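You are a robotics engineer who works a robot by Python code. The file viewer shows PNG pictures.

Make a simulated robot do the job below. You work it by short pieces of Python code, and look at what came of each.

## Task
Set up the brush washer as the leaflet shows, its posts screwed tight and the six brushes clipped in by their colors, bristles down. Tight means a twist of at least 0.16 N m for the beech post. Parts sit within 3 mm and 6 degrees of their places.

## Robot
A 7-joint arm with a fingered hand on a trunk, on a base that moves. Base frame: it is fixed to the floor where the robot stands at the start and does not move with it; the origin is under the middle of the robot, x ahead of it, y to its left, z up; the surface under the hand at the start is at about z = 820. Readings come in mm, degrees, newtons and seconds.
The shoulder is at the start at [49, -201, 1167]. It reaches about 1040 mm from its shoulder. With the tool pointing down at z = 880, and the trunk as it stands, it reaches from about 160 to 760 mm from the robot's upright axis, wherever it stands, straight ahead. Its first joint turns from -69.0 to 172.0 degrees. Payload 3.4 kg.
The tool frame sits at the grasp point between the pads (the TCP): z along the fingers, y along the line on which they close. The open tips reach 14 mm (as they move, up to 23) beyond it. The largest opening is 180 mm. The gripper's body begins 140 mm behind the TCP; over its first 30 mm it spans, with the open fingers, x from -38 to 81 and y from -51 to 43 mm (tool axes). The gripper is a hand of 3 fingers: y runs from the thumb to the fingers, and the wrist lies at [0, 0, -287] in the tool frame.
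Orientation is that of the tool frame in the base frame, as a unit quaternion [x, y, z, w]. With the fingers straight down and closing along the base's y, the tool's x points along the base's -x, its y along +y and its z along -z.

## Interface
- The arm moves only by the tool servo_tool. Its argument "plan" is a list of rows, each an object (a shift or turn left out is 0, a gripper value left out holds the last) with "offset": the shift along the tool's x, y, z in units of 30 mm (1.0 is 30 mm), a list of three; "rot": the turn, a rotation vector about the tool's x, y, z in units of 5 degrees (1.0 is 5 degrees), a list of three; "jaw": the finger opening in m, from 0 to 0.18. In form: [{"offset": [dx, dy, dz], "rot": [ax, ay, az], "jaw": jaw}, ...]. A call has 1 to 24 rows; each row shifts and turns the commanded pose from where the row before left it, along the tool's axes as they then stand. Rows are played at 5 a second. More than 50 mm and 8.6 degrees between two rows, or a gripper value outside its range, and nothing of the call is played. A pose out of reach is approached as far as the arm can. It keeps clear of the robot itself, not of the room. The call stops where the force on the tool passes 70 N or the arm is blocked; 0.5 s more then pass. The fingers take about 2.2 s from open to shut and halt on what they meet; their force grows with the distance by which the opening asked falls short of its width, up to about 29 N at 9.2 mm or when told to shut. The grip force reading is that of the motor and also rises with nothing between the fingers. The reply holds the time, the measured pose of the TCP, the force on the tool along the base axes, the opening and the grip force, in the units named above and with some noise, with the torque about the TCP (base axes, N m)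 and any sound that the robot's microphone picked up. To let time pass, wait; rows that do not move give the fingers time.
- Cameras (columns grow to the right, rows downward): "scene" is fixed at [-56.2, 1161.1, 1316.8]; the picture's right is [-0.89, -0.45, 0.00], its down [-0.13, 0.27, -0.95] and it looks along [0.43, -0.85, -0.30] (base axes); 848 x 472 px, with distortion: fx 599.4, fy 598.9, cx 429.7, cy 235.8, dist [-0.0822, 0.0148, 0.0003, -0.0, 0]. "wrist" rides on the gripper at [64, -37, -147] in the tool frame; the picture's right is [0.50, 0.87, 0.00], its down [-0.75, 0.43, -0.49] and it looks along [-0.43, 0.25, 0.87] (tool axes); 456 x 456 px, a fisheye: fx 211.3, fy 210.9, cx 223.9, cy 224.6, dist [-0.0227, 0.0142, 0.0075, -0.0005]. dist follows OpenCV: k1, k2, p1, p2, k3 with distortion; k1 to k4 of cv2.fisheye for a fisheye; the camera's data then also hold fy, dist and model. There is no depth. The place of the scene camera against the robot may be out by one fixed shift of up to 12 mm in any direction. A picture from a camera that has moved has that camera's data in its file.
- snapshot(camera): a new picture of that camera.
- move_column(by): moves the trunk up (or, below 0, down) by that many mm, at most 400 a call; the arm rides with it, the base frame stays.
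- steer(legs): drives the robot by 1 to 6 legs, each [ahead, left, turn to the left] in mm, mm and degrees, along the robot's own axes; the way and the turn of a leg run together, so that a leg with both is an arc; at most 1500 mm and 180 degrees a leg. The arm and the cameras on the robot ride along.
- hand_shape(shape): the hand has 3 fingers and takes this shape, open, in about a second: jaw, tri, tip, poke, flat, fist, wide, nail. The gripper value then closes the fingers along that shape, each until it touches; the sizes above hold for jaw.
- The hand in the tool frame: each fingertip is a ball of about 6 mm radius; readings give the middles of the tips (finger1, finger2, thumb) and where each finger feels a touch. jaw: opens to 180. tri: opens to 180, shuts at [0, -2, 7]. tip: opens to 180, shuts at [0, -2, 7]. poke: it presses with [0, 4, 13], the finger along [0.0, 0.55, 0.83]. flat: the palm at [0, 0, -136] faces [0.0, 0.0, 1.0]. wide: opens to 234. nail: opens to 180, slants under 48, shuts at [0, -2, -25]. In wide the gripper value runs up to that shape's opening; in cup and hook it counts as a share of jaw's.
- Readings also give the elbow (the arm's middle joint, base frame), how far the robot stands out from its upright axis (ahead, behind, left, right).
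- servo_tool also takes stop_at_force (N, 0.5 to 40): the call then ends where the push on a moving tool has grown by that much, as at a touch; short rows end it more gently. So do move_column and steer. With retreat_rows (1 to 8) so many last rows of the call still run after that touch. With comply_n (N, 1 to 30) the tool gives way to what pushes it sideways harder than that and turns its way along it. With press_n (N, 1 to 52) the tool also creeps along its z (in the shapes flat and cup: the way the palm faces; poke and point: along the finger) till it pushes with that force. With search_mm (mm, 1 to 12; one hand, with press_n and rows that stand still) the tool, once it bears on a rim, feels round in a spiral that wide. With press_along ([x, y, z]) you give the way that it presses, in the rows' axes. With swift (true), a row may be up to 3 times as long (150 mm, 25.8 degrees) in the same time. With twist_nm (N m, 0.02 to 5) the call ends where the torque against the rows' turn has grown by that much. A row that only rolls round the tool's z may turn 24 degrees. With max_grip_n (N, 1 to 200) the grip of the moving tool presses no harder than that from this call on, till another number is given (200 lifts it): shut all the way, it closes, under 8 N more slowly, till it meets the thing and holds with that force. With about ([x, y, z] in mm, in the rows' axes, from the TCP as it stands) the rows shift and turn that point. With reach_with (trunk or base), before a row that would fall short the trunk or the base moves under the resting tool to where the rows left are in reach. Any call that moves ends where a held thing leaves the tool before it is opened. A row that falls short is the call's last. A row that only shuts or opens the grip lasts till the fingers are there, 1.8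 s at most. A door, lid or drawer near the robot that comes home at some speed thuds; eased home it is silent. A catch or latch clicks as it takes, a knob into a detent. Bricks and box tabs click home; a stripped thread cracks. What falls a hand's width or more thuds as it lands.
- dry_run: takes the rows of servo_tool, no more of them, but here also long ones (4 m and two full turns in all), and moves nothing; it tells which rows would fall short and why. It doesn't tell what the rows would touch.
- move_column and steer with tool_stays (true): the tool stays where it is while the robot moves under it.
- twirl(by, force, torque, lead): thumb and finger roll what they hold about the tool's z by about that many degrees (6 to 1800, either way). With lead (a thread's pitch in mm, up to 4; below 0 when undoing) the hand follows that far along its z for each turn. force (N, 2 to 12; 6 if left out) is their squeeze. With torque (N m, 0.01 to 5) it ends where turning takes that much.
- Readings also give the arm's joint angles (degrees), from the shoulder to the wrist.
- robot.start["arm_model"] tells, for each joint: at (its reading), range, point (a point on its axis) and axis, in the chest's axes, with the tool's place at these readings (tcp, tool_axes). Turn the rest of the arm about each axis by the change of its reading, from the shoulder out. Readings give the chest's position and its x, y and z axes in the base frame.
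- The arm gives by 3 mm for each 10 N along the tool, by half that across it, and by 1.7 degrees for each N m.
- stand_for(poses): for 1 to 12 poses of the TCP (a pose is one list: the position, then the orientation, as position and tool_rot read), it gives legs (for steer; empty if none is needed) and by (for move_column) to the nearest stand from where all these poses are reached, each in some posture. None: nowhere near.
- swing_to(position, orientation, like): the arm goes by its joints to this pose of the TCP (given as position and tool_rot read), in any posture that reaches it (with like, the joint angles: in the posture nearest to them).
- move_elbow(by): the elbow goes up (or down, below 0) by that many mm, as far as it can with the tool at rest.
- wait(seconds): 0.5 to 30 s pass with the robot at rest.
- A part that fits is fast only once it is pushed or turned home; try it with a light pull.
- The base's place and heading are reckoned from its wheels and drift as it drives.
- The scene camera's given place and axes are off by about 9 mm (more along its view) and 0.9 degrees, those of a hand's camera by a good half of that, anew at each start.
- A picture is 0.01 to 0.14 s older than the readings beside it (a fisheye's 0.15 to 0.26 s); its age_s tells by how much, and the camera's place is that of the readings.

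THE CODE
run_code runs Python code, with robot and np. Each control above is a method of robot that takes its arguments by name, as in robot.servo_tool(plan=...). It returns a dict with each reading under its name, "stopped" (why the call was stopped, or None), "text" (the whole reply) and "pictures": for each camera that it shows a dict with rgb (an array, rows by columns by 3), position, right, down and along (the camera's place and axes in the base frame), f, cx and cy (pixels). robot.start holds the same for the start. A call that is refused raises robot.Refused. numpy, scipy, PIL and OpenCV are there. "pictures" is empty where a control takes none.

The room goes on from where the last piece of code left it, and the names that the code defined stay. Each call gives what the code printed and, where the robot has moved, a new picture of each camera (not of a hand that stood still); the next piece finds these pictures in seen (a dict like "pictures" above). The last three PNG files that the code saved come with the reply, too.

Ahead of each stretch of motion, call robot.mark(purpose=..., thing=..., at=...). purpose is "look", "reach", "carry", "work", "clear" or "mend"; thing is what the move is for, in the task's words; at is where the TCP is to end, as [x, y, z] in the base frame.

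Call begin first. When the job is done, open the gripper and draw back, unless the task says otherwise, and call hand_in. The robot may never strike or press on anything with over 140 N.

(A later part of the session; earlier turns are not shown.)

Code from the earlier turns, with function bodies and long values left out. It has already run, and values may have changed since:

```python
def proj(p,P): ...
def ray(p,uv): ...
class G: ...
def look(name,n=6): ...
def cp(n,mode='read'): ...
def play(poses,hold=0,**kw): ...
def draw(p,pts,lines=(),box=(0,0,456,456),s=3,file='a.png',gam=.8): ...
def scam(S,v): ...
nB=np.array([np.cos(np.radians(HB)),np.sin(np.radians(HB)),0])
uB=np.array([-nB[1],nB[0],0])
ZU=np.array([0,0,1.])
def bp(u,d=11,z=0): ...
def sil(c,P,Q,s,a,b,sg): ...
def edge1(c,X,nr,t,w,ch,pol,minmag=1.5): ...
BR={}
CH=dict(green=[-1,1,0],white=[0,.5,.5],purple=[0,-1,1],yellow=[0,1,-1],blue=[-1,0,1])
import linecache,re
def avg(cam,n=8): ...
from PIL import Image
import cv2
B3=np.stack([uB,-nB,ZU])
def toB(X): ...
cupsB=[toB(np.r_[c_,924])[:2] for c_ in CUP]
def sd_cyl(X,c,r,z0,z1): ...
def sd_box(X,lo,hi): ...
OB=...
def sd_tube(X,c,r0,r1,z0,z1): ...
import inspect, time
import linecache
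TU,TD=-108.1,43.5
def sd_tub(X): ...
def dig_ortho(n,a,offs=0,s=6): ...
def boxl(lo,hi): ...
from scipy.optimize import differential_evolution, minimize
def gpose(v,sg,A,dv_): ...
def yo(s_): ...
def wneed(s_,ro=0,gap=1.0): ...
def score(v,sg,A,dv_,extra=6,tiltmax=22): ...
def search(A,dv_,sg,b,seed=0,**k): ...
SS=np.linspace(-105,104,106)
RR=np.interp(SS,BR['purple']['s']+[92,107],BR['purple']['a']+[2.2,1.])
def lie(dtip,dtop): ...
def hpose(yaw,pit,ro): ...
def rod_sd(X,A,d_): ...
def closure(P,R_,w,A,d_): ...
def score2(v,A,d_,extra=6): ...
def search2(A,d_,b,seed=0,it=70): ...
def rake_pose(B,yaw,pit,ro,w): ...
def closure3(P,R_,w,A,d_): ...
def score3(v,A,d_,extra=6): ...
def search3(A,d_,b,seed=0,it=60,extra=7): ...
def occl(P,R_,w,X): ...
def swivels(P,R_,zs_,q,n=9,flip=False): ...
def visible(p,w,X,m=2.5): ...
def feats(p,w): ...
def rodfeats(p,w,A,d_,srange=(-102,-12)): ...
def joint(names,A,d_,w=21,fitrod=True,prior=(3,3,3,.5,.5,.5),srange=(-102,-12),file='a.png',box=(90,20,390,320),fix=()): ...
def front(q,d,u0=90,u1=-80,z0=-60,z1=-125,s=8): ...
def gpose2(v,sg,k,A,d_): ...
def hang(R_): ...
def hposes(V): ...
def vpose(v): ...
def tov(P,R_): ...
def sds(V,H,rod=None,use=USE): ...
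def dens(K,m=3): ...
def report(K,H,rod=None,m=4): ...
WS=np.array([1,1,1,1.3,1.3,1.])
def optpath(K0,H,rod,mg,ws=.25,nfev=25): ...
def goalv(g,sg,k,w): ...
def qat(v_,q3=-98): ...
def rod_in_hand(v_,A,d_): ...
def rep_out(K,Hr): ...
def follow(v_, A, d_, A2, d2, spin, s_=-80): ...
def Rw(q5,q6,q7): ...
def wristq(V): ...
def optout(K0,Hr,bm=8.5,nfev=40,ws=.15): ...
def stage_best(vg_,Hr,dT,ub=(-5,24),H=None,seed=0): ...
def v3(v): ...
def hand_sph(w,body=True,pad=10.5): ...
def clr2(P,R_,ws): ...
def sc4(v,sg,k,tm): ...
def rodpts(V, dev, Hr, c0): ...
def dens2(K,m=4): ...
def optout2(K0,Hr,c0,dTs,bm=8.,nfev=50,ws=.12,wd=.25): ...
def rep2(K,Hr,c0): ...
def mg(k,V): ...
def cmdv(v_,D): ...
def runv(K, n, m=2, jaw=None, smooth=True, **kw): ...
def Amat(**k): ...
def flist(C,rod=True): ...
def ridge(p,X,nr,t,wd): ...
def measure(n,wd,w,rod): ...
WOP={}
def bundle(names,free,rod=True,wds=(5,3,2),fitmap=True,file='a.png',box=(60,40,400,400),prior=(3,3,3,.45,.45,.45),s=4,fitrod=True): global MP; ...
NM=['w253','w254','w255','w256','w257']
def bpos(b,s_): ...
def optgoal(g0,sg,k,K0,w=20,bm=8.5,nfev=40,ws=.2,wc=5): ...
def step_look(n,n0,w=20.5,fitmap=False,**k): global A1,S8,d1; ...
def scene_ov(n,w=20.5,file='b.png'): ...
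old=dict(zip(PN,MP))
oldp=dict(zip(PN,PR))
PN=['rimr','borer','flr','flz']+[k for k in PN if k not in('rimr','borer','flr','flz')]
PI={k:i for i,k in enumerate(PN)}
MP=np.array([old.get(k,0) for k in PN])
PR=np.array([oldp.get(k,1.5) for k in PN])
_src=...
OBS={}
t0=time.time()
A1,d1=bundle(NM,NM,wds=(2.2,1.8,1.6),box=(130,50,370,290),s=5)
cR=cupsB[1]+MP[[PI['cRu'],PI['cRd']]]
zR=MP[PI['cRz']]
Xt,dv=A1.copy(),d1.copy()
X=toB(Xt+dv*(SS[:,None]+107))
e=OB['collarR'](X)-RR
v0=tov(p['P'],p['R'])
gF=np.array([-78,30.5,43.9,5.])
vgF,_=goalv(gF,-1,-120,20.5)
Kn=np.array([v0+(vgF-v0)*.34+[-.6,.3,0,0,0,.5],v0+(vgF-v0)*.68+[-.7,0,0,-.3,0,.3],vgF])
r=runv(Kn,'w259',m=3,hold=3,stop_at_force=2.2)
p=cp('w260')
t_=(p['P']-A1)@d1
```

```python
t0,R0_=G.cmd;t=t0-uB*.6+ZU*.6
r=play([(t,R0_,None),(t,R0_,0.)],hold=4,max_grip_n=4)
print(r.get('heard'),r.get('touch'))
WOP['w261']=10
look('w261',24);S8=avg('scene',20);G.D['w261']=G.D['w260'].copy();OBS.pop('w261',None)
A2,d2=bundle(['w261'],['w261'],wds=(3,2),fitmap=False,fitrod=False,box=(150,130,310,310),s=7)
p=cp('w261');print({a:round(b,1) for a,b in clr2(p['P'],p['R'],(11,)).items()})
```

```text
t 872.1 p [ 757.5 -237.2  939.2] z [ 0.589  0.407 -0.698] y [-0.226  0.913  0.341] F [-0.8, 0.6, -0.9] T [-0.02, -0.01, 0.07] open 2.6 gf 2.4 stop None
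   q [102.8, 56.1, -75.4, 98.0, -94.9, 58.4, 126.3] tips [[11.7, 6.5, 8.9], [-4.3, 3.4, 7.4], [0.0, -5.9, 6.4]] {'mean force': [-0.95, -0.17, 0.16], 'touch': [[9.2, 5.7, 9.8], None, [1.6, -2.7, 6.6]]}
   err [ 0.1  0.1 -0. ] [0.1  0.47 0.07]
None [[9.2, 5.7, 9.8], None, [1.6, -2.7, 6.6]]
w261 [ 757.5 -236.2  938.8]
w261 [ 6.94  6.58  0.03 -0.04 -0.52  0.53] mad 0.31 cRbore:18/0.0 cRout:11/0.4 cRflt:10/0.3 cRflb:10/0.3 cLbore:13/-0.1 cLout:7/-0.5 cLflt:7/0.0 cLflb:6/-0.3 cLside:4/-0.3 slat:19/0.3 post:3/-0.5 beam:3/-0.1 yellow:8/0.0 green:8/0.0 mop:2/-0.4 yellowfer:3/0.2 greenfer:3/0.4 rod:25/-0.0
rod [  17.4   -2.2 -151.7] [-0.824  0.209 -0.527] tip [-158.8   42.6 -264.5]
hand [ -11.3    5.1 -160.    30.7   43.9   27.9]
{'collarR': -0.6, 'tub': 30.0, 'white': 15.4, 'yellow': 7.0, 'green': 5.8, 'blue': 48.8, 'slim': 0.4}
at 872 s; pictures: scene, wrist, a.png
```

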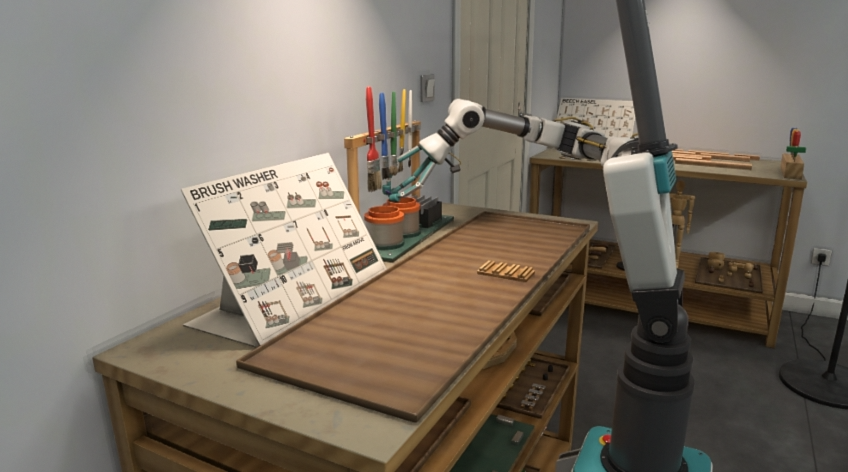

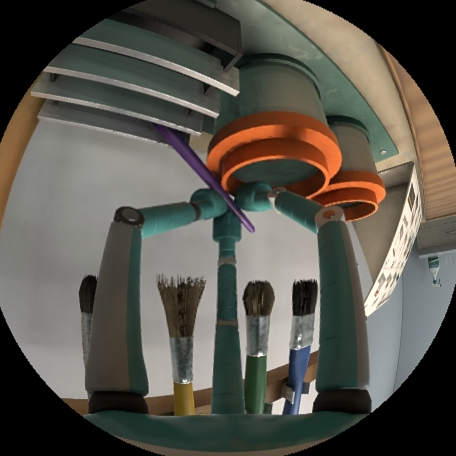

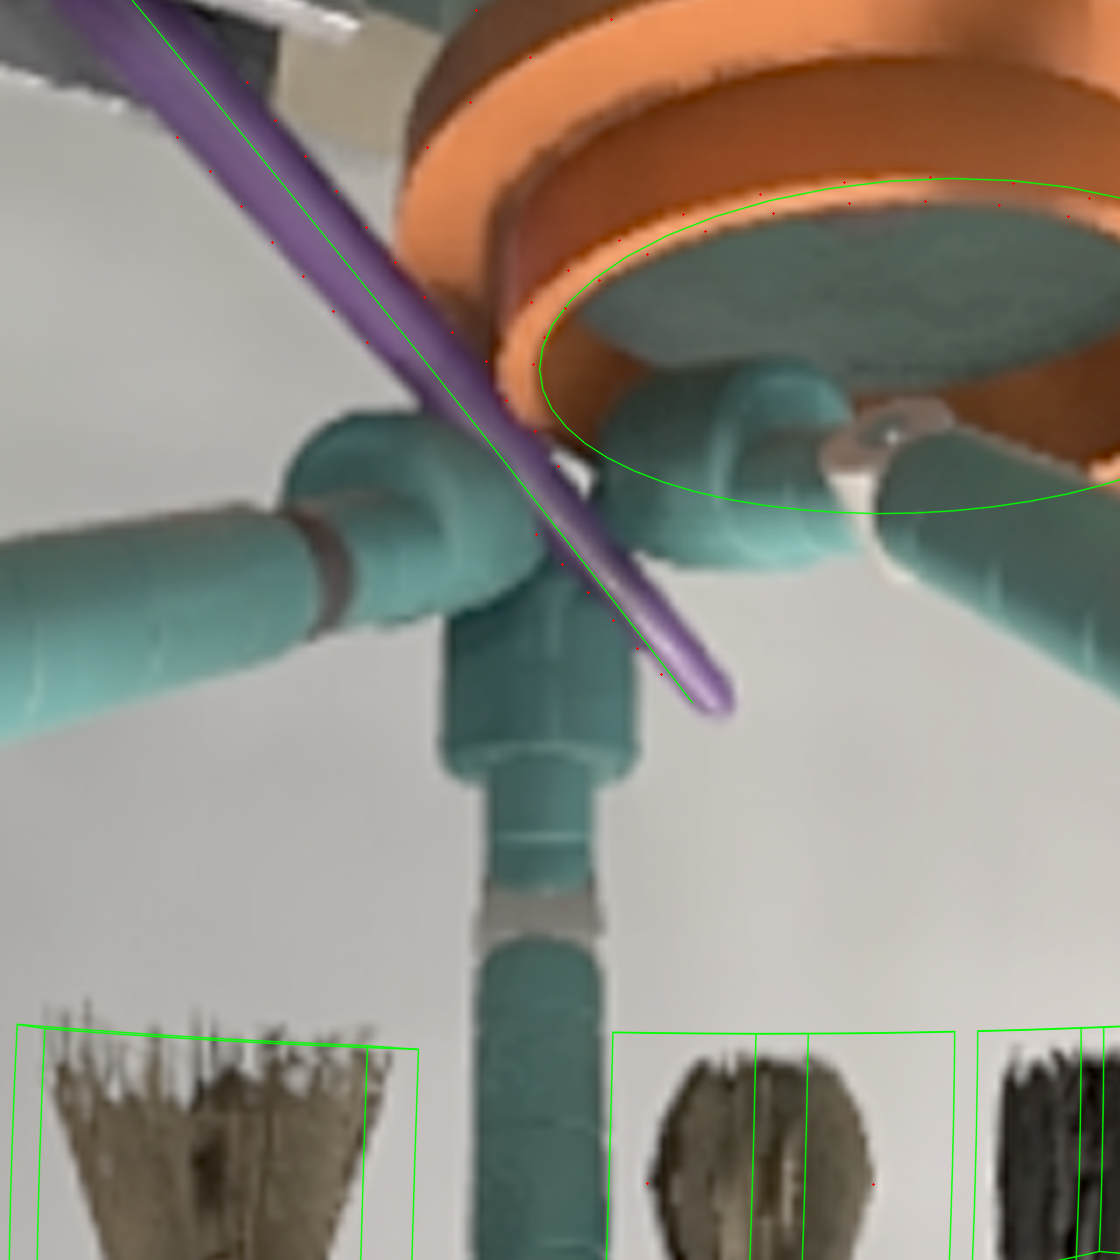

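```python
def touches2(k=4):
    T=[];F=[];Tp=[];gf=[]
    for i in range(k):
        r_=robot.wait(seconds=.5);G.last=r_
        if r_.get('heard'): print('HEARD',r_['heard'])
        t=r_.get('touch') or [None]*3;T.append([np.array(a)-b if a else np.full(3,np.nan) for a,b in zip(t,np.array(r_['fingertips']))]);F.append(r_['mean force']);Tp.append(r_['fingertips']);gf.append(r_['gripper_force'])
    T=np.array(T);print('tips',np.mean(Tp,0).round(1).tolist(),'open',r_['opening'],'gf',np.round(gf,1),'F',np.mean(F,0).round(2))
    for j in range(3):
        ok=np.isfinite(T[:,j,0]);print('  digit',j,ok.sum(),T[ok,j].mean(0).round(1) if ok.any() else None,T[ok,j].std(0).round(1) if ok.any() else '')
touches2(4)
```

```text
tips [[11.7, 6.5, 8.9], [-4.3, 3.4, 7.4], [0.0, -5.9, 6.4]] open 2.6 gf [3.1 3.  3.2 3.3] F [-1.25  0.02  0.28]
  digit 0 4 [-2.4 -0.6  1. ] [0.3 0.2 0.1]
  digit 1 0 None 
  digit 2 4 [2.2 2.8 0.7] [0.3 0.5 0.6]
at 874 s; pictures: scene, wrist
```

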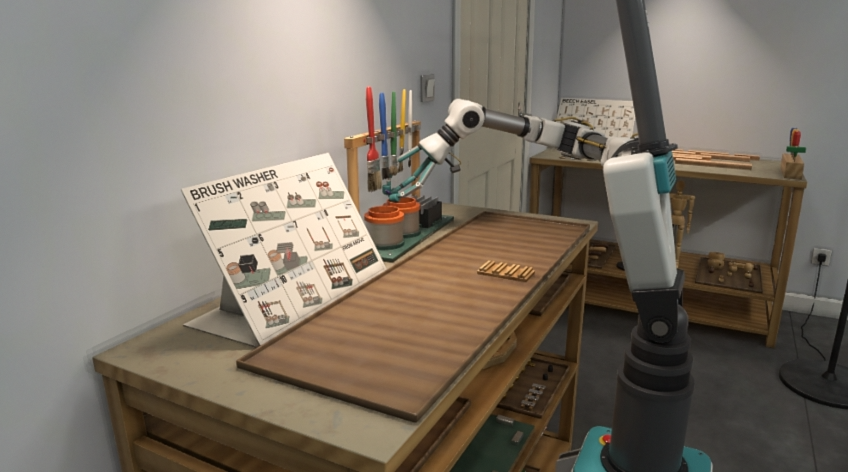

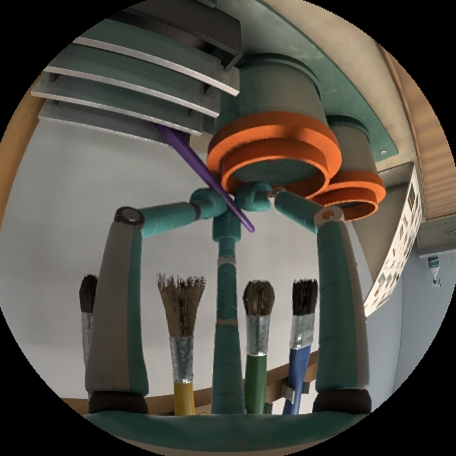

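```python
def rod_plane(n,A,d_,ss,wd=4):
    # centre pixels of the handle and the plane through them (tool frame)
    p=cp(n)
    for it in range(3):
        y=np.cross(d_,ZU);y/=np.linalg.norm(y);Q=np.stack([d_,y,np.cross(d_,y)],1);P=A+d_*107;rays=[];wid=[];S_=[]
        for s_ in ss:
            r_=np.interp(s_,BR['purple']['s'],BR['purple']['a']);e=[]
            for sg in(1,-1):
                X,nr=sil(p,P,Q,s_,r_,r_,sg);u=edge1(p,X,nr,d_,wd if it==0 else 2.5,CH['purple'],-1)
                if u is not None: v=ray(p,u);e.append(v/np.linalg.norm(v))
            if len(e)==2: m=e[0]+e[1];rays.append(m/np.linalg.norm(m));wid.append(np.linalg.norm(e[0]-e[1])*np.linalg.norm(P+d_*s_-p['position'])/2/r_);S_.append(s_)
        rays=np.array(rays);m=np.linalg.svd(rays)[2][2];k=abs(rays@m)<max(2.5*np.median(abs(rays@m)),.001);m=np.linalg.svd(rays[k])[2][2]
        B=A+d_*100;A=A-m*((A-p['position'])@m);B=B-m*((B-p['position'])@m);d_=(B-A)/np.linalg.norm(B-A)
    v=A-p['position'];v/=np.linalg.norm(v);nr=-d_+v*(v@d_);nr/=np.linalg.norm(nr);u=edge1(p,A+d_*2+nr*2,nr,np.cross(v,nr),5,CH['purple'],-1)
    if u is not None:
        ry=ray(p,u);ry/=np.linalg.norm(ry);c_=p['position']-nr*2;M=np.linalg.lstsq(np.c_[ry,-d_],A+d_*2-c_,rcond=None)[0];A=A+d_*M[1]
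    print('n',k.sum(),'res px',(np.std(rays[k]@m)*211).round(2),'width ratio',[(s,round(w,2)) for s,w in zip(S_,wid)][::3])
    return A,d_
def inhand(n,A,d_):
    p=cp(n);a=p['R'].T@(A-p['P']);b=p['R'].T@d_;t_=-(a[:2]@b[:2])/(b[:2]@b[:2]);X=a+b*t_;tp=np.array(G.last['fingertips'])
    dd=[np.linalg.norm(np.cross(q-a,b)) for q in tp];print('pinch',X.round(1),'dir',b.round(3),'s',round(t_-107,1),'tip distances',np.round(dd,1),'along',np.round((tp-X)@b,1));return a,b
SSR=list(np.arange(-102,-10,3.))
A2,d2=rod_plane('w260',A1,d1,SSR);inhand('w260',A2,d2)
A2,d2=rod_plane('w261',A1,d1,SSR);inhand('w261',A2,d2);print(toB(A2).round(1),(B3@d2).round(3))
c=scam(S8,G.sv);draw(c,[],[np.linspace(A1,A1+d1*60,5)],box=(372,178,412,208),s=24,file='b.png',gam=.7)
print(G.pics['w246'].keys())
```

```text
n 27 res px 0.16 width ratio [(np.float64(-102.0), np.float64(1.17)), (np.float64(-93.0), np.float64(1.07)), (np.float64(-84.0), np.float64(0.98)), (np.float64(-75.0), np.float64(1.03)), (np.float64(-66.0), np.float64(0.96)), (np.float64(-57.0), np.float64(0.96)), (np.float64(-48.0), np.float64(0.96)), (np.float64(-39.0), np.float64(0.93)), (np.float64(-30.0), np.float64(1.0)), (np.float64(-21.0), np.float64(0.99)), (np.float64(-12.0), np.float64(0.98))]
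pinch [3.2 1.5 7.1] dir [ 0.42  -0.905 -0.064] s -77.8 tip distances [9.9 6.  6.1] along [-1.1 -4.9  5.4]
n 24 res px 0.13 width ratio [(np.float64(-102.0), np.float64(1.28)), (np.float64(-93.0), np.float64(1.16)), (np.float64(-84.0), np.float64(1.05)), (np.float64(-75.0), np.float64(0.91)), (np.float64(-54.0), np.float64(0.96)), (np.float64(-45.0), np.float64(0.98)), (np.float64(-36.0), np.float64(0.96)), (np.float64(-27.0), np.float64(0.97)), (np.float64(-18.0), np.float64(0.98))]
pinch [5.2 2.2 7.7] dir [ 0.392 -0.917 -0.075] s -73.7 tip distances [7.8 8.3 8. ] along [-1.5 -4.8  5.5]
[  22.    -1.6 -151.1] [-0.842  0.189 -0.506]

Python died in this piece (out of memory, or a crash in a library). The names are as they were before it; the robot is as its last call left it.
at 874 s; pictures: none, as the robot has not moved
```

```python
def rod_plane(n,A,d_,ss,wd=4,pr=False):
    p=cp(n)
    for it in range(3):
        y=np.cross(d_,p['along']);y/=np.linalg.norm(y);Q=np.stack([d_,y,np.cross(d_,y)],1);P=A+d_*107;rays=[];wid=[];S_=[]
        for s_ in ss:
            r_=np.interp(s_,BR['purple']['s'],BR['purple']['a']);e=[]
            for sg in(1,-1):
                X,nr=sil(p,P,Q,s_,r_,r_,sg);u=edge1(p,X,nr,d_,wd if it==0 else 2.5,CH['purple'],-1)
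                if u is not None: v=ray(p,u);e.append(v/np.linalg.norm(v))
            if len(e)==2: m=e[0]+e[1];rays.append(m/np.linalg.norm(m));wid.append(np.linalg.norm(e[0]-e[1])*np.linalg.norm(P+d_*s_-p['position'])/2/r_);S_.append(s_)
        rays=np.array(rays);m=np.linalg.svd(rays)[2][2];k=abs(rays@m)<max(2.5*np.median(abs(rays@m)),.001);m=np.linalg.svd(rays[k])[2][2]
        B=A+d_*100;A=A-m*((A-p['position'])@m);B=B-m*((B-p['position'])@m);d_=(B-A)/np.linalg.norm(B-A)
        v=A-p['position'];v/=np.linalg.norm(v);nr=-d_+v*(v@d_);nr/=np.linalg.norm(nr);u=edge1(p,A+d_*2+nr*2,nr,np.cross(v,nr),6,CH['purple'],-1)
        if u is not None:
            ry=ray(p,u);ry/=np.linalg.norm(ry);c_=p['position']-nr*2;M=np.linalg.lstsq(np.c_[ry,-d_],A+d_*2-c_,rcond=None)[0];A=A+d_*M[1]
    print('n',k.sum(),'res px',(np.std(rays[k]@m)*211).round(2),'end',u is not None,'width',[(int(s),round(float(w),2)) for s,w in zip(S_,wid)][::4])
    return A,d_
def inhand(n,A,d_):
    p=cp(n);a=p['R'].T@(A-p['P']);b=p['R'].T@d_;t_=-(a[:2]@b[:2])/(b[:2]@b[:2]);X=a+b*t_;tp=np.array(G.last['fingertips'])
    dd=[np.linalg.norm(np.cross(q-a,b)) for q in tp];print('pinch',X.round(1),'dir',b.round(3),'s',round(t_-107,1),'tip distances',np.round(dd,1),'along',np.round((tp-X)@b,1));return a,b
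SSR=list(np.arange(-102,-10,3.))
A2,d2=rod_plane('w261',A1,d1,SSR);ha,hb=inhand('w261',A2,d2)
t0,R0_=G.cmd;t=t0-uB*1.3+ZU*1.9-nB*.4
r=play([((t+t0)/2,R0_,None),(t,R0_,None)],hold=4,max_grip_n=6.5)
print(r.get('heard'));touches2(2)
def held_look(n,n0,**k):
    global A2,d2,ha,hb,S8
    WOP[n]=10;look(n,24);S8=avg('scene',16);G.D[n]=G.D[n0].copy();OBS.pop(n,None)
    bundle([n],[n],rod=False,wds=(3,2),fitmap=False,fitrod=False,file=None);p=cp(n)
    A2,d2=rod_plane(n,p['P']+p['R']@ha,p['R']@hb,k.get('ss',SSR));ha,hb=inhand(n,A2,d2)
    print('rod',toB(A2).round(1),(B3@d2).round(3),'tip',toB(A2+d2*214).round(1),{a:round(b,1) for a,b in clr2(p['P'],p['R'],(10,)).items()})
    draw(p,[],[np.linspace(A2,A2+d2*214,20)],box=k.get('box',(110,90,330,330)),s=5,file='a.png',gam=.65)
held_look('w262','w261')
```

```text
n 25 res px 0.14 end True width [(-102, 1.28), (-90, 1.12), (-78, 0.98), (-57, 0.72), (-45, 0.9), (-33, 0.95), (-21, 0.94)]
pinch [5.2 2.2 7.7] dir [ 0.392 -0.917 -0.075] s -73.8 tip distances [7.8 8.3 8. ] along [-1.5 -4.8  5.5]
t 875.4 p [ 757.8 -239.2  940.3] z [ 0.589  0.407 -0.698] y [-0.226  0.913  0.341] F [-0.5, 1.0, 0.1] T [0.0, 0.0, 0.03] open 2.6 gf 4.7 stop None
   q [102.9, 56.3, -75.3, 98.0, -94.6, 58.6, 126.1] tips [[11.7, 6.5, 8.9], [-4.3, 3.4, 7.4], [0.0, -5.9, 6.4]] {'mean force': [-0.79, 0.97, 0.03], 'touch': [[9.1, 6.2, 7.3], None, [1.3, -3.2, 7.4]]}
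   err [ 0.7 -0.6 -0.8] [0.1  0.47 0.07]
None
tips [[11.7, 6.5, 8.9], [-4.3, 3.4, 7.4], [0.0, -5.9, 6.4]] open 2.6 gf [4.1 4.5] F [-0.75  0.99  0.27]
  digit 0 2 [-2.9 -1.4 -1.1] [0.2 0.1 0.4]
  digit 1 0 None 
  digit 2 2 [1.  2.7 0.4] [0.  0.2 0.4]
w262 [ 757.7 -238.   940. ]
w262 [ 6.17  6.91  1.17 -0.12 -0.3   0.56] mad 0.19 cRbore:19/0.1 cRout:11/0.3 cRflt:10/0.0 cRflb:10/-0.1 cLbore:14/0.1 cLout:8/-0.3 cLflt:7/0.2 cLflb:5/0.1 cLside:3/-0.5 slat:20/0.2 post:3/-0.6 beam:3/-0.1 yellow:8/0.0 green:8/0.0 mop:2/-0.2 yellowfer:3/0.1 greenfer:3/0.7
rod [  17.4   -2.2 -151.7] [-0.824  0.209 -0.527] tip [-158.8   42.6 -264.5]
hand [ -12.8    5.8 -157.7   30.7   44.1   27.9]
n 23 res px 0.17 end True width [(-102, 1.22), (-90, 1.09), (-78, 0.97), (-54, 0.83), (-42, 0.96), (-30, 0.93), (-18, 1.01)]
pinch [5.2 2.3 7.7] dir [ 0.401 -0.913 -0.073] s -73.1 tip distances [7.7 8.3 8.1] along [-1.3 -4.8  5.5]
rod [  21.    -1.2 -148.3] [-0.837  0.196 -0.511] tip [-158.2   40.8 -257.5] {'collarR': 1.0, 'tub': 31.7, 'white': 14.0, 'yellow': 5.1, 'green': 6.8, 'blue': 50.0, 'slim': 2.8}
at 876 s; pictures: scene, wrist, a.png
```

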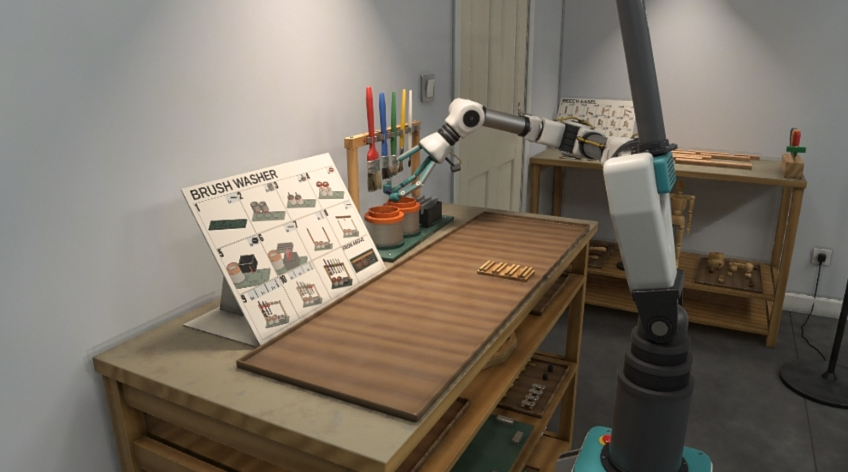

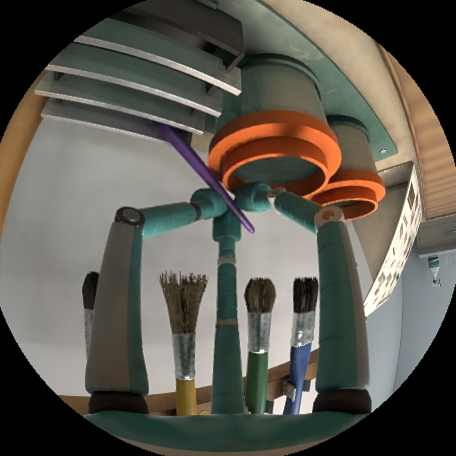

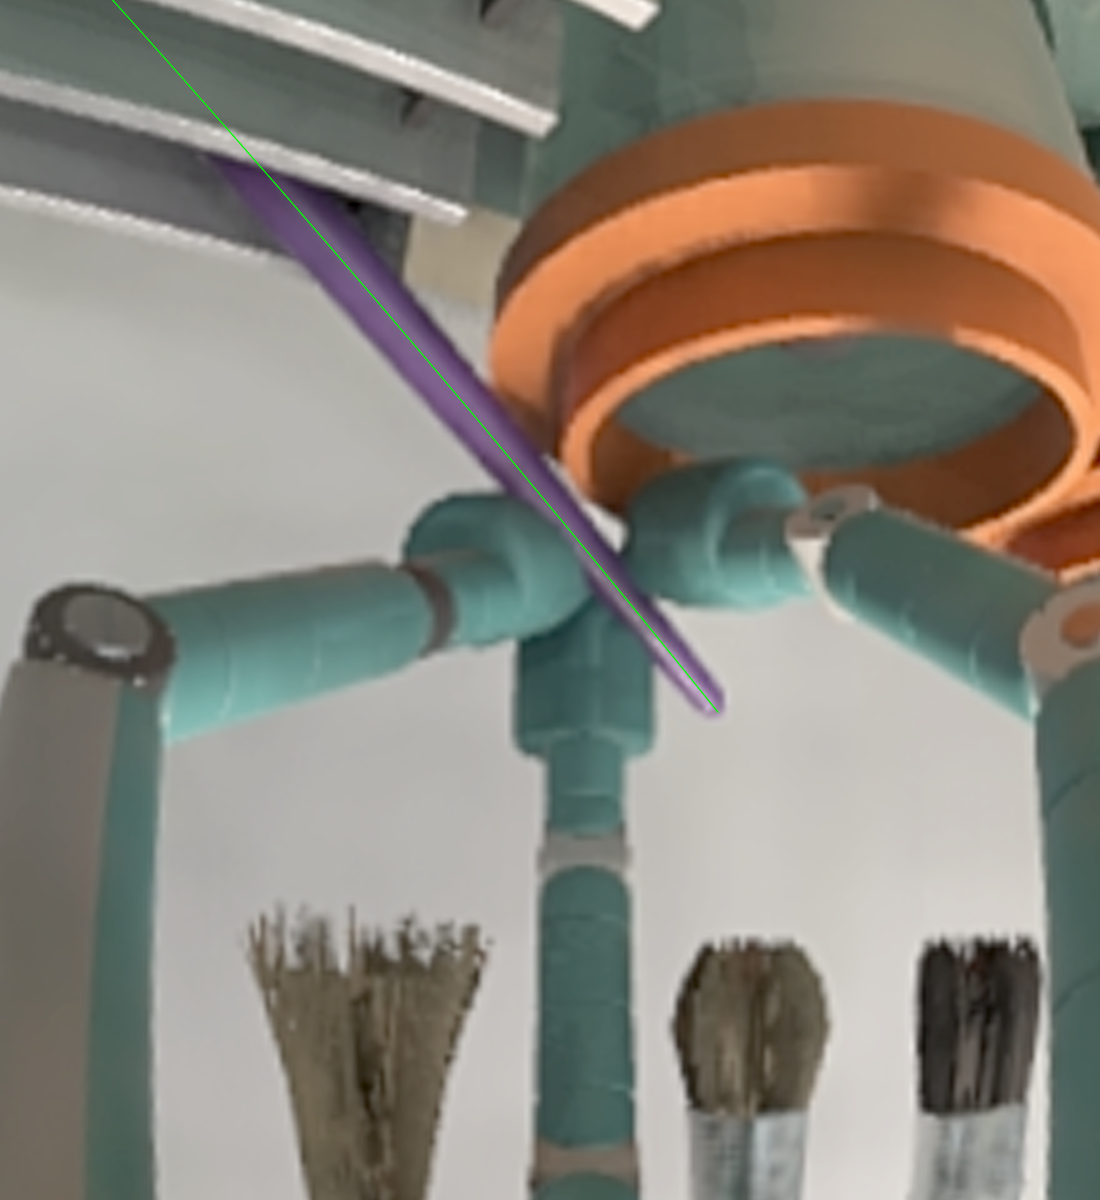

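```python
p=cp('w262');vN=tov(p['P'],p['R']);Xt,dv=A2.copy(),d2.copy();Hr=rod_in_hand(vN,Xt,dv)
OB['slot']=lambda X:np.minimum.reduce([sd_box(X,(TU-59,-80,-226),(TU+59,TD-30,-201.5)),sd_box(X,(TU-59,TD-12,-226),(TU+59,120,-201.5)),sd_box(X,(TU+47,-80,-300),(TU+50,120,-211)),sd_box(X,(TU-50,-80,-300),(TU+50,TD-47,-211))])
OB['rwall']=lambda X:X[...,0]+155+np.maximum(0,X[...,2]+211)*3
print({k:round(float(v.min()),1) for k,v in sds(vN[None],Hr,None,['collarR','slot','floor','rwall']).items()})
H10=hand_sph(10)
def seg_cost(va,vb,dT,k0):
    V=va+(vb-va)*np.array([.33,.66,1.])[:,None];o=sds(V,H10,None,['collarR','yellow','green','blue','white']);o2=sds(V,Hr,None,['collarR','slot','floor','rwall'])
    b=np.min([o[k].min(1) for k in('yellow','green','blue','white')],0);top=V[-1,:3]+hposes(V[-1:])[0]@Hr[0,:3]
    return -(np.minimum(b,14)@[.15,.25,.6])+3*max(0,min(1+k0,2.5)-o['collarR'].min())+3*max(0,min(.5+k0*.5,1.5)-o2['collarR'][1:].min())+3*max(0,min(-3+k0*1.2,.3)-o2['slot'][1:].min())+3*max(0,1.5-o2['floor'].min())+2*max(0,min(-2+k0*1.5,1)-o2['rwall'][-1].min())+abs(top[1]-dT)*.8+.06*np.linalg.norm((vb-va)*WS)+.3*max(0,vb[3]-vb[4]-16)
def chain_plan(v_,dTs,k0=0):
    K=[v_]
    for i,dT in enumerate(dTs):
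        va=K[-1];res=differential_evolution(lambda x:seg_cost(va,va+x,dT,k0+i),[(-9,4),(-1,12),(-5,10),(-9,7),(-9,4),(-7,5)],seed=i,popsize=10,maxiter=50,tol=1e-3,polish=False);K.append(va+res.x)
    return np.array(K)
RUSE=['collarR','slot','floor','rwall','green','yellow']
t0=time.time();KO=chain_plan(vN,(2,7,12,18,24,31,39,48));rep_out(KO,Hr);print(time.time()-t0)
```

```text
{'collarR': 1.3, 'slot': -2.1, 'floor': 7.1, 'rwall': -0.4}
[-12.8, 5.8, -157.7, 30.7, 44.1, 27.9] {'collarR': 1.4, 'yellow': 5.0, 'green': 6.9} rod {'slot': -2.1, 'rwall': -0.4} ends [[19.0, -1.0, -149.0], [-154.0, 40.0, -255.0]]
[-18.9, 9.5, -155.5, 25.9, 37.9, 25.8] {'collarR': 1.7, 'green': 6.7, 'yellow': 6.9} rod {'slot': -2.7, 'rwall': -1.7} ends [[13.0, 2.0, -145.0], [-155.0, 41.0, -260.0]]
[-19.9, 13.1, -146.0, 27.5, 34.4, 25.9] {'collarR': 4.0, 'green': 7.7, 'yellow': 7.9} rod {'slot': -2.3, 'rwall': -1.4} ends [[11.0, 7.0, -135.0], [-154.0, 35.0, -256.0]]
[-21.4, 17.5, -140.3, 26.3, 29.0, 25.1] {'green': 7.3, 'yellow': 7.6, 'collarR': 12.0} rod {'slot': -0.8, 'rwall': 0.2} ends [[9.0, 12.0, -127.0], [-152.0, 31.0, -256.0]]
[-22.0, 22.4, -144.2, 26.4, 26.3, 23.7] {'green': 6.9, 'yellow': 7.4, 'collarR': 14.0} rod {'slot': 0.6, 'rwall': 1.3} ends [[9.0, 18.0, -131.0], [-152.0, 28.0, -261.0]]
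[-23.4, 27.1, -142.9, 28.5, 25.6, 23.9] {'green': 6.7, 'yellow': 7.2, 'collarR': 13.9} rod {'slot': 0.3, 'rwall': 1.0} ends [[8.0, 24.0, -130.0], [-153.0, 27.0, -261.0]]
[-20.3, 31.8, -147.0, 29.9, 23.2, 20.4] {'collarR': 6.1, 'green': 6.2, 'yellow': 8.8} rod {'rwall': 0.9, 'slot': 1.2} ends [[11.0, 31.0, -134.0], [-153.0, 18.0, -260.0]]
[-19.6, 37.2, -149.6, 33.7, 23.1, 19.0] {'collarR': 2.6, 'green': 6.9, 'yellow': 15.5} rod {'rwall': 0.9, 'slot': 1.2} ends [[12.0, 39.0, -138.0], [-152.0, 12.0, -260.0]]
[-25.0, 45.2, -146.4, 32.0, 15.0, 17.5] {'collarR': 2.5, 'green': 9.5, 'yellow': 18.5} rod {'slot': 0.3, 'rwall': 1.2} ends [[6.0, 48.0, -133.0], [-152.0, 8.0, -260.0]]
51.76641225814819
at 876 s; pictures: none, as the robot has not moved
```

```python
print([qat(v_,-76)[4:].tolist() for v_ in KO])
robot.mark(purpose='mend',thing='purple brush',at=[float(x) for x in cmdv(KO[-1],G.D['w262'])[0]])
r=runv(KO[1:4],'w262',m=3,hold=3,stop_at_force=2.5)
print(r.get('heard'));held_look('w263','w262')
```

```text
[[-94.0, 57.0, 125.0], [-103.0, 51.0, 134.0], [-102.0, 47.0, 132.0], [-107.0, 41.0, 137.0], [-110.0, 37.0, 137.0], [-106.0, 35.0, 132.0], [-106.0, 30.0, 127.0], [-96.0, 27.0, 113.0], [-107.0, 17.0, 121.0]]
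t 877.7 p [ 754.2 -242.9  942.1] z [ 0.654  0.396 -0.644] y [-0.216  0.914  0.343] F [-1.0, 0.5, -0.6] T [-0.01, 0.03, 0.01] open 0.8 gf 6.3 stop stopped in row 4: the force on the tool changed by as much as was asked; the commanded pose now lies on the row's line, as far along as the tool got
   q [101.7, 58.8, -74.9, 102.6, -99.8, 54.6, 131.2] tips [[5.8, 3.7, 5.7], [-2.0, 3.1, 7.5], [0.3, -3.4, 6.3]] {}
   err [-0.5  1.   0.1] [-0.7   2.14  0.88]
None
w263 [ 755.2 -242.4  942.5]
w263 [ 6.76  6.07  0.29  0.05 -0.63  0.29] mad 0.23 cRbore:17/-0.1 cRout:10/0.3 cRflt:10/0.2 cRflb:10/-0.1 cLbore:15/0.1 cLout:8/-0.3 cLflt:6/0.3 cLflb:6/0.4 cLside:2/-0.2 slat:20/-0.0 post:9/-0.2 beam:5/0.1 yellow:8/-0.1 green:8/0.0 mop:2/0.0 yellowfer:3/0.3 greenfer:3/0.4
rod [  17.4   -2.2 -151.7] [-0.824  0.209 -0.527] tip [-158.8   42.6 -264.5]
hand [ -17.5    8.6 -156.4   27.1   39.5   26.2]
n 25 res px 0.1 end True width [(-102, 1.55), (-90, 1.33), (-78, 1.22), (-66, 1.18), (-54, 1.12), (-42, 1.1), (-30, 1.06), (-18, 1.07)]
pinch [5.2 2.1 7.7] dir [ 0.376 -0.923 -0.08 ] s -75.2 tip distances [2.4 6.3 6.7] along [-1.1 -3.6  3.4]
rod [  14.3    1.7 -147.5] [-0.834  0.175 -0.524] tip [-164.1   39.2 -259.6] {'collarR': 1.2, 'tub': 30.9, 'white': 23.1, 'yellow': 7.7, 'green': 7.4, 'blue': 53.3, 'slim': 4.0}
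at 878 s; pictures: scene, wrist, a.png
```

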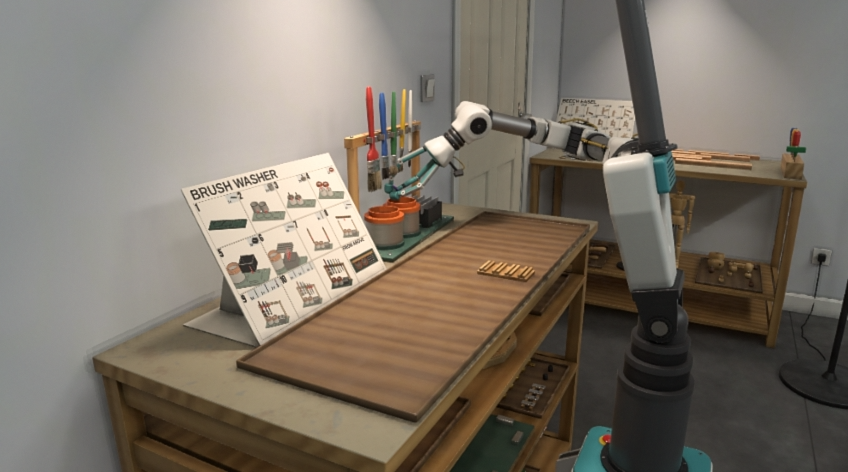

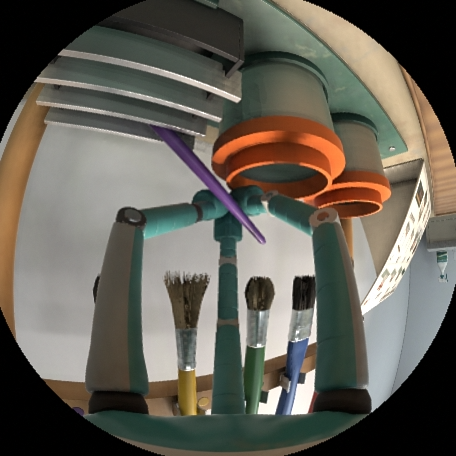

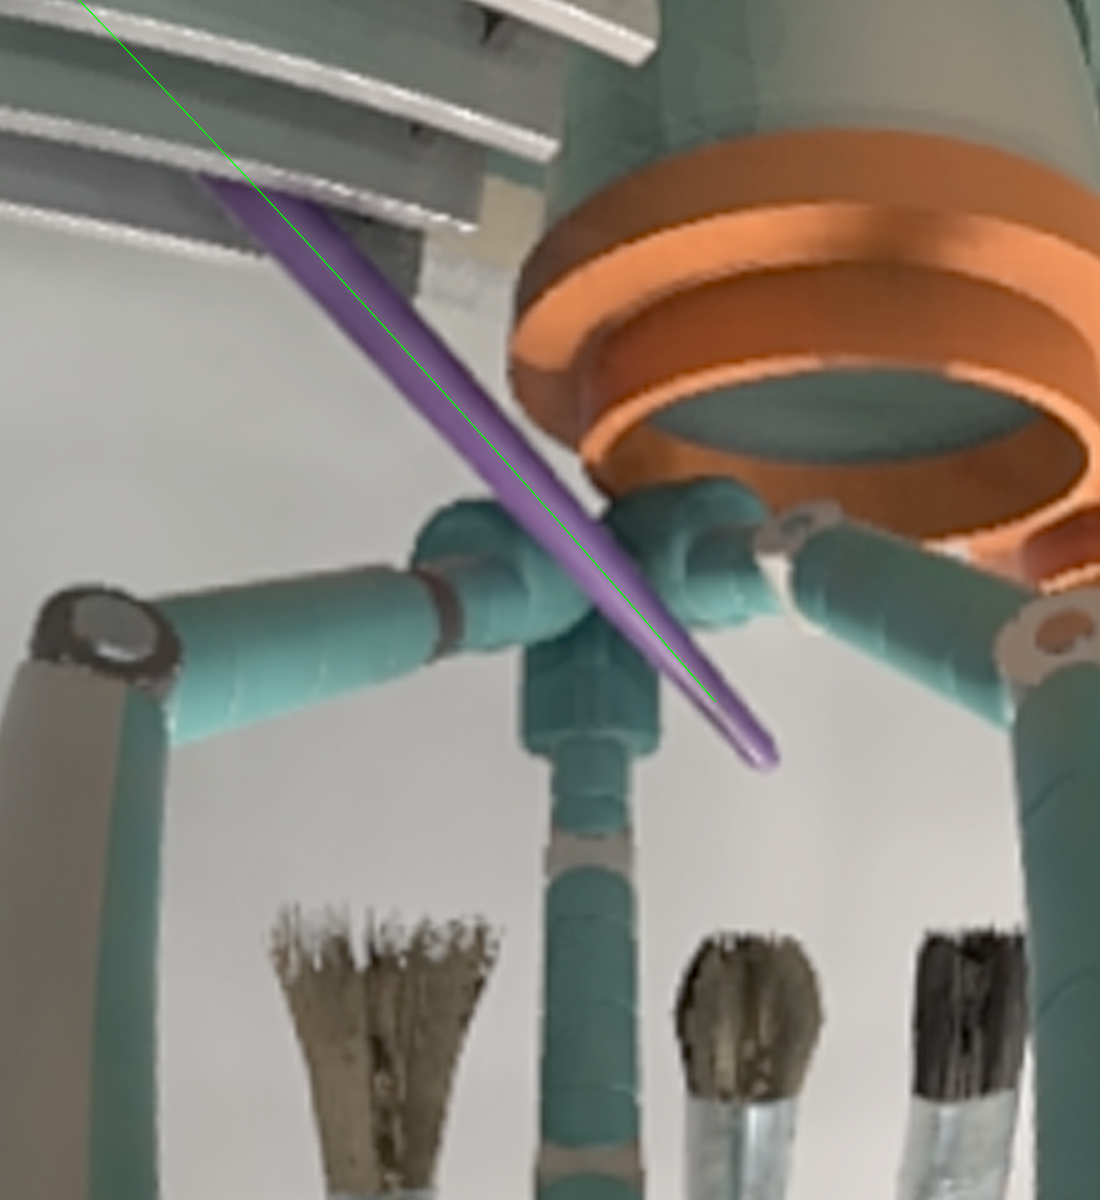

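```python
p=cp('w263');c=scam(S8,G.sv)
def draw2(p,lines,box,s,file,gam=.7):
    im=cv2.resize(p['rgb'][box[1]:box[3],box[0]:box[2]],None,fx=s,fy=s,interpolation=cv2.INTER_CUBIC);im=(255*(im/255.)**gam).astype(np.uint8)
    for L in lines:
        m=(proj(p,np.array(L,float))-box[:2]+.5)*s-.5;cv2.polylines(im,[np.round(m*8).astype(np.int32)],False,(0,255,0),1,cv2.LINE_AA,3)
    if file: Image.fromarray(im).save(file)
    return im
def rod_from_tip(n,A,d_,endpx,Tz=-264.5,Tu=-158.8):
    # line in the measured plane, top end on the ray through endpx, tip in the tub's corner
    p=cp(n);c_=p['position'];m=np.cross(A-c_,d_);m/=np.linalg.norm(m);ry=ray(p,np.array(endpx,float));ry-=m*(ry@m);ry/=np.linalg.norm(ry);best=None
    mb=B3@m;cb=toB(c_);Td=cb[1]-(mb[0]*(Tu-cb[0])+mb[2]*(Tz-cb[2]))/mb[1];return Td,ry,m
for zt in(7.7,3,-1,-5,-10):
    c_=p['position'];m=np.cross(A2-c_,d2);m/=np.linalg.norm(m);mt=p['R'].T@m;ct=p['R'].T@(c_-p['P']);e1=np.array([.906,.423,0]);o=(mt@ct-mt[2]*zt)/(mt@e1);X=p['P']+p['R']@(e1*o+[0,0,zt])
    ry=ray(p,np.array([110+772/5-.5,90+765/5-.5]));ry-=m*(ry@m);ry/=np.linalg.norm(ry)
    def f(L):
        A=c_+ry*L;d_=(X-A)/np.linalg.norm(X-A);return toB(A+d_*214),A,d_
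    Ls=np.arange(140,200,.05);k=np.argmin([abs(f(L)[0][2]+264.5) for L in Ls]);T,A,d_=f(Ls[k])
    print(zt,'offset',o.round(1),'top',toB(A).round(1),'tip',T.round(1),'s',round((X-A)@d_-107,1),'to links',[round(float(rod_sd(p['P']+hand_sph(1,False,6.5)[i*30:i*30+8,:3]@p['R'].T,A,d_)[0].min()),1) for i in range(3)])
    if zt==-1: A3,d3=A,d_
draw2(c,[np.linspace(A3,A3+d3*60,5),np.linspace(A1,A1+d1*60,5)],(372,172,422,212),22,'b.png')
touches2(2)
```

```text
7.7 offset 5.6 top [  24.7    5.  -136.7] tip [-146.7   15.3 -264.5] s -61.3 to links [-2.6, 6.2, 4.1]
3 offset 6.8 top [  20.9    9.5 -136.1] tip [-150.1   18.7 -264.5] s -64.6 to links [-0.6, 8.3, 5.9]
-1 offset 7.8 top [  17.8   13.3 -135.7] tip [-152.9   21.6 -264.5] s -67.4 to links [2.0, 11.2, 7.8]
-5 offset 8.9 top [  14.6   17.  -135.2] tip [-155.7   24.4 -264.5] s -70.1 to links [4.4, 14.6, 9.7]
-10 offset 10.2 top [  10.7   21.7 -134.7] tip [-159.2   27.9 -264.5] s -73.6 to links [7.4, 19.0, 12.1]
tips [[5.8, 3.7, 5.7], [-2.0, 3.1, 7.5], [0.3, -3.4, 6.3]] open 0.8 gf [6.7 6.3] F [-0.17  0.38  0.08]
  digit 0 0 None 
  digit 1 0 None 
  digit 2 0 None
at 879 s; pictures: scene, wrist, b.png
```

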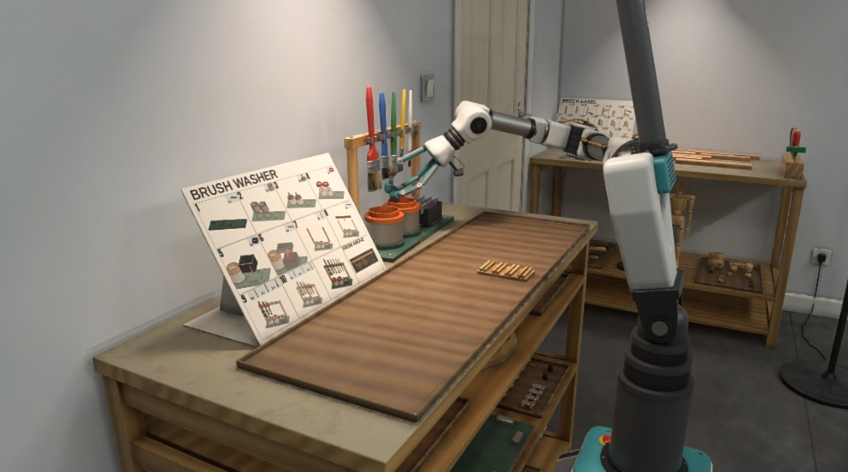

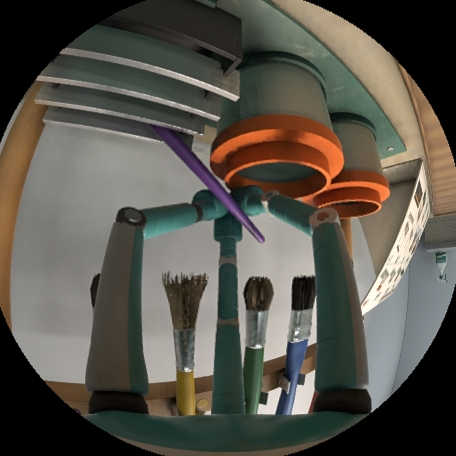

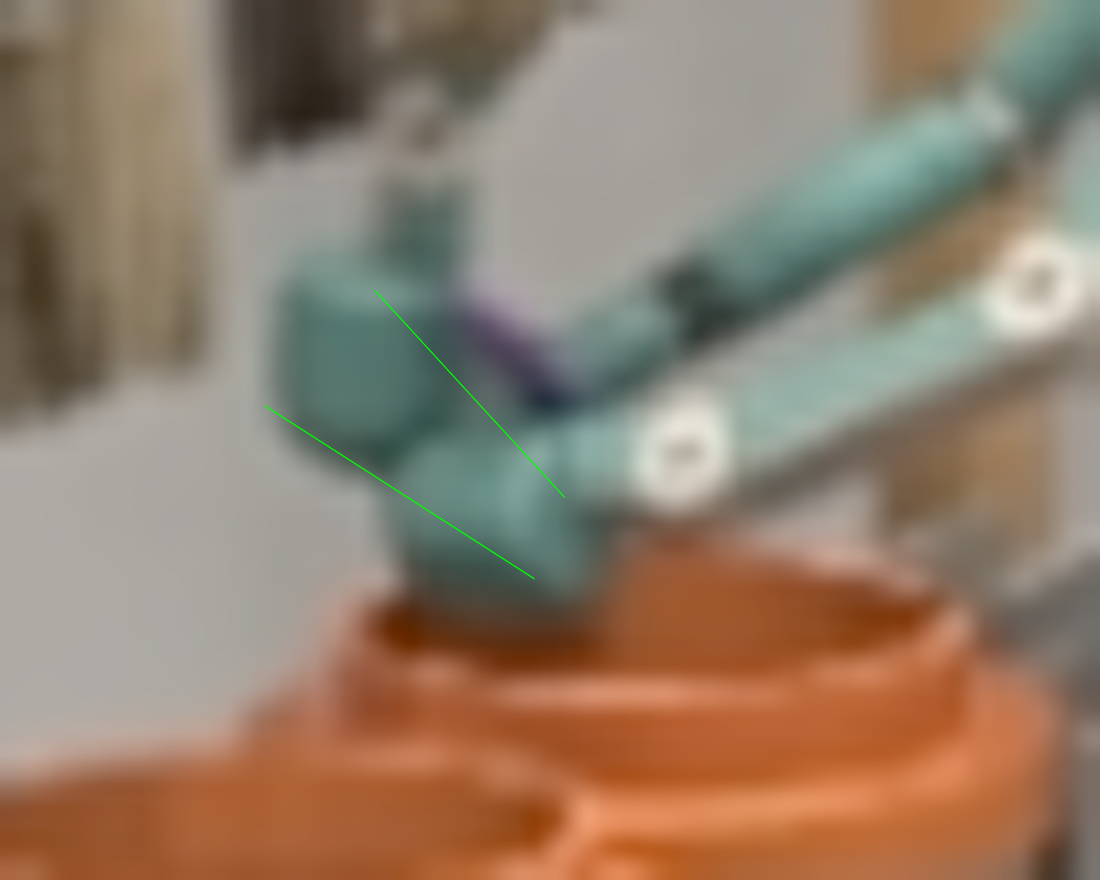

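```python
def lie(dtip,dtop,lift=0):
    T=np.array([-158.8,dtip,-264.5])
    for el in np.arange(25,50,.1):
        e=np.radians(el);h=214*np.cos(e);dd=dtop-dtip;A=T+[np.sqrt(h*h-dd*dd),dd,214*np.sin(e)]
        X=A+(T-A)/214*(SS[:,None]+107)
        if (OB['collarR'](X)-RR).min()>=.8+lift: break
    k=np.argmin(OB['collarR'](X)-RR);tb=(OB['slot'](X[:-3])-RR[:-3])
    print('lie top',A.round(1),'el',round(el,1),'rests at s',SS[k].round(),X[k].round(1),'slot clr',tb.min().round(1),SS[np.argmin(tb)].round())
    return bp(*A),B3.T@(T-A)/214
for a in((28,22),(24,28),(20,34),(16,40),(12,44),(8,48)): lie(*a)
Xt,dv=lie(15,41);dvb=B3@dv
def sc5(v,sg,k):
    P,R_=gpose2(v,sg,k,Xt,dv);o=clr2(P,R_,(21,9));tilt=abs(np.degrees(np.arcsin(R_[:,2]@dv)))
    return -min(o[kk] for kk in('white','yellow','green','blue'))+3*max(0,1.5-o['slim'])+3*max(0,0-o['collarR'])+3*max(0,2-o['tub'])+max(0,tilt-7)*.8
C7=[]
for sg,k,sb,yb in((-1,-120,(-80,-72),(10,70)),(-1,-120,(-70,-62),(10,70)),(-1,-120,(-60,-45),(10,70)),(1,0,(-85,-78),(-15,60)),(1,0,(-76,-65),(-15,60))):
    res=differential_evolution(lambda v:sc5(v,sg,k),[sb,yb,(5,70),(-3,3),(7.2,7.5)],seed=2,popsize=9,maxiter=30,tol=1e-3,polish=False);v=res.x
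    P,R_=gpose2(v,sg,k,Xt,dv);C7.append((v,sg,k))
    print(len(C7)-1,sg,k,v.round(1).tolist(),'hand',tov(P,R_).round(),'tilt',round(float(np.degrees(np.arcsin(R_[:,2]@dv))),1),'score',round(-res.fun,1),{a:round(b,1) for a,b in clr2(P,R_,(21,9)).items() if b<16})
```

```text
lie top [  14.7   22.  -139.3] el 35.8 rests at s -51.0 [ -30.5   23.6 -171.9] slot clr 0.5 40.0
lie top [  14.1   28.  -138.4] el 36.1 rests at s -49.0 [ -32.6   26.9 -172.4] slot clr 0.8 0.0
lie top [  13.3   34.  -138.1] el 36.2 rests at s -49.0 [ -33.1   30.2 -172.2] slot clr -0.2 0.0
lie top [  12.    40.  -137.8] el 36.3 rests at s -49.0 [ -34.1   33.5 -172. ] slot clr -1.2 0.0
lie top [  11.1   44.  -138.4] el 36.1 rests at s -49.0 [ -34.7   35.4 -172.4] slot clr -1.3 -1.0
lie top [   9.9   48.  -139. ] el 35.9 rests at s -51.0 [ -34.1   37.6 -171.7] slot clr -1.4 -1.0
lie top [  11.9   41.  -138.1] el 36.2 rests at s -49.0 [ -34.1   34.  -172.2] slot clr -1.2 -1.0
0 -1 -120 [-72.0, 44.6, 29.5, 3.0, 7.4] hand [ -22.   39. -153.   45.   30.   22.] tilt -6.9 score 9.0 {'collarR': -0.0, 'green': 9.0, 'slim': 3.0}
1 -1 -120 [-70.0, 56.8, 37.0, 2.9, 7.5] hand [ -23.   37. -154.   57.   37.   30.] tilt -7.2 score 6.2 {'collarR': 0.0, 'yellow': 11.7, 'green': 6.4, 'slim': 4.9}
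2 -1 -120 [-45.0, 58.4, 54.1, -3.0, 7.5] hand [ -41.   33. -168.   58.   54.   25.] tilt 6.8 score -14.6 {'collarR': -3.8, 'tub': 15.3, 'white': 10.9, 'yellow': 2.7, 'green': 13.5, 'slim': -0.5}
3 1 0 [-85.0, 16.5, 45.8, -3.0, 7.5] hand [  -6.   46. -148.   17.   46.  -61.] tilt 20.3 score 0.8 {'collarR': 0.0, 'yellow': 11.5, 'green': 11.5, 'slim': 7.8}
4 1 0 [-76.0, 18.0, 70.0, -3.0, 7.3] hand [ -13.   43. -151.   18.   70.  -71.] tilt 30.7 score -13.7 {'collarR': 4.0, 'white': 8.4, 'yellow': 5.2, 'green': 8.3, 'slim': 8.1}
at 879 s; pictures: none, as the robot has not moved
```

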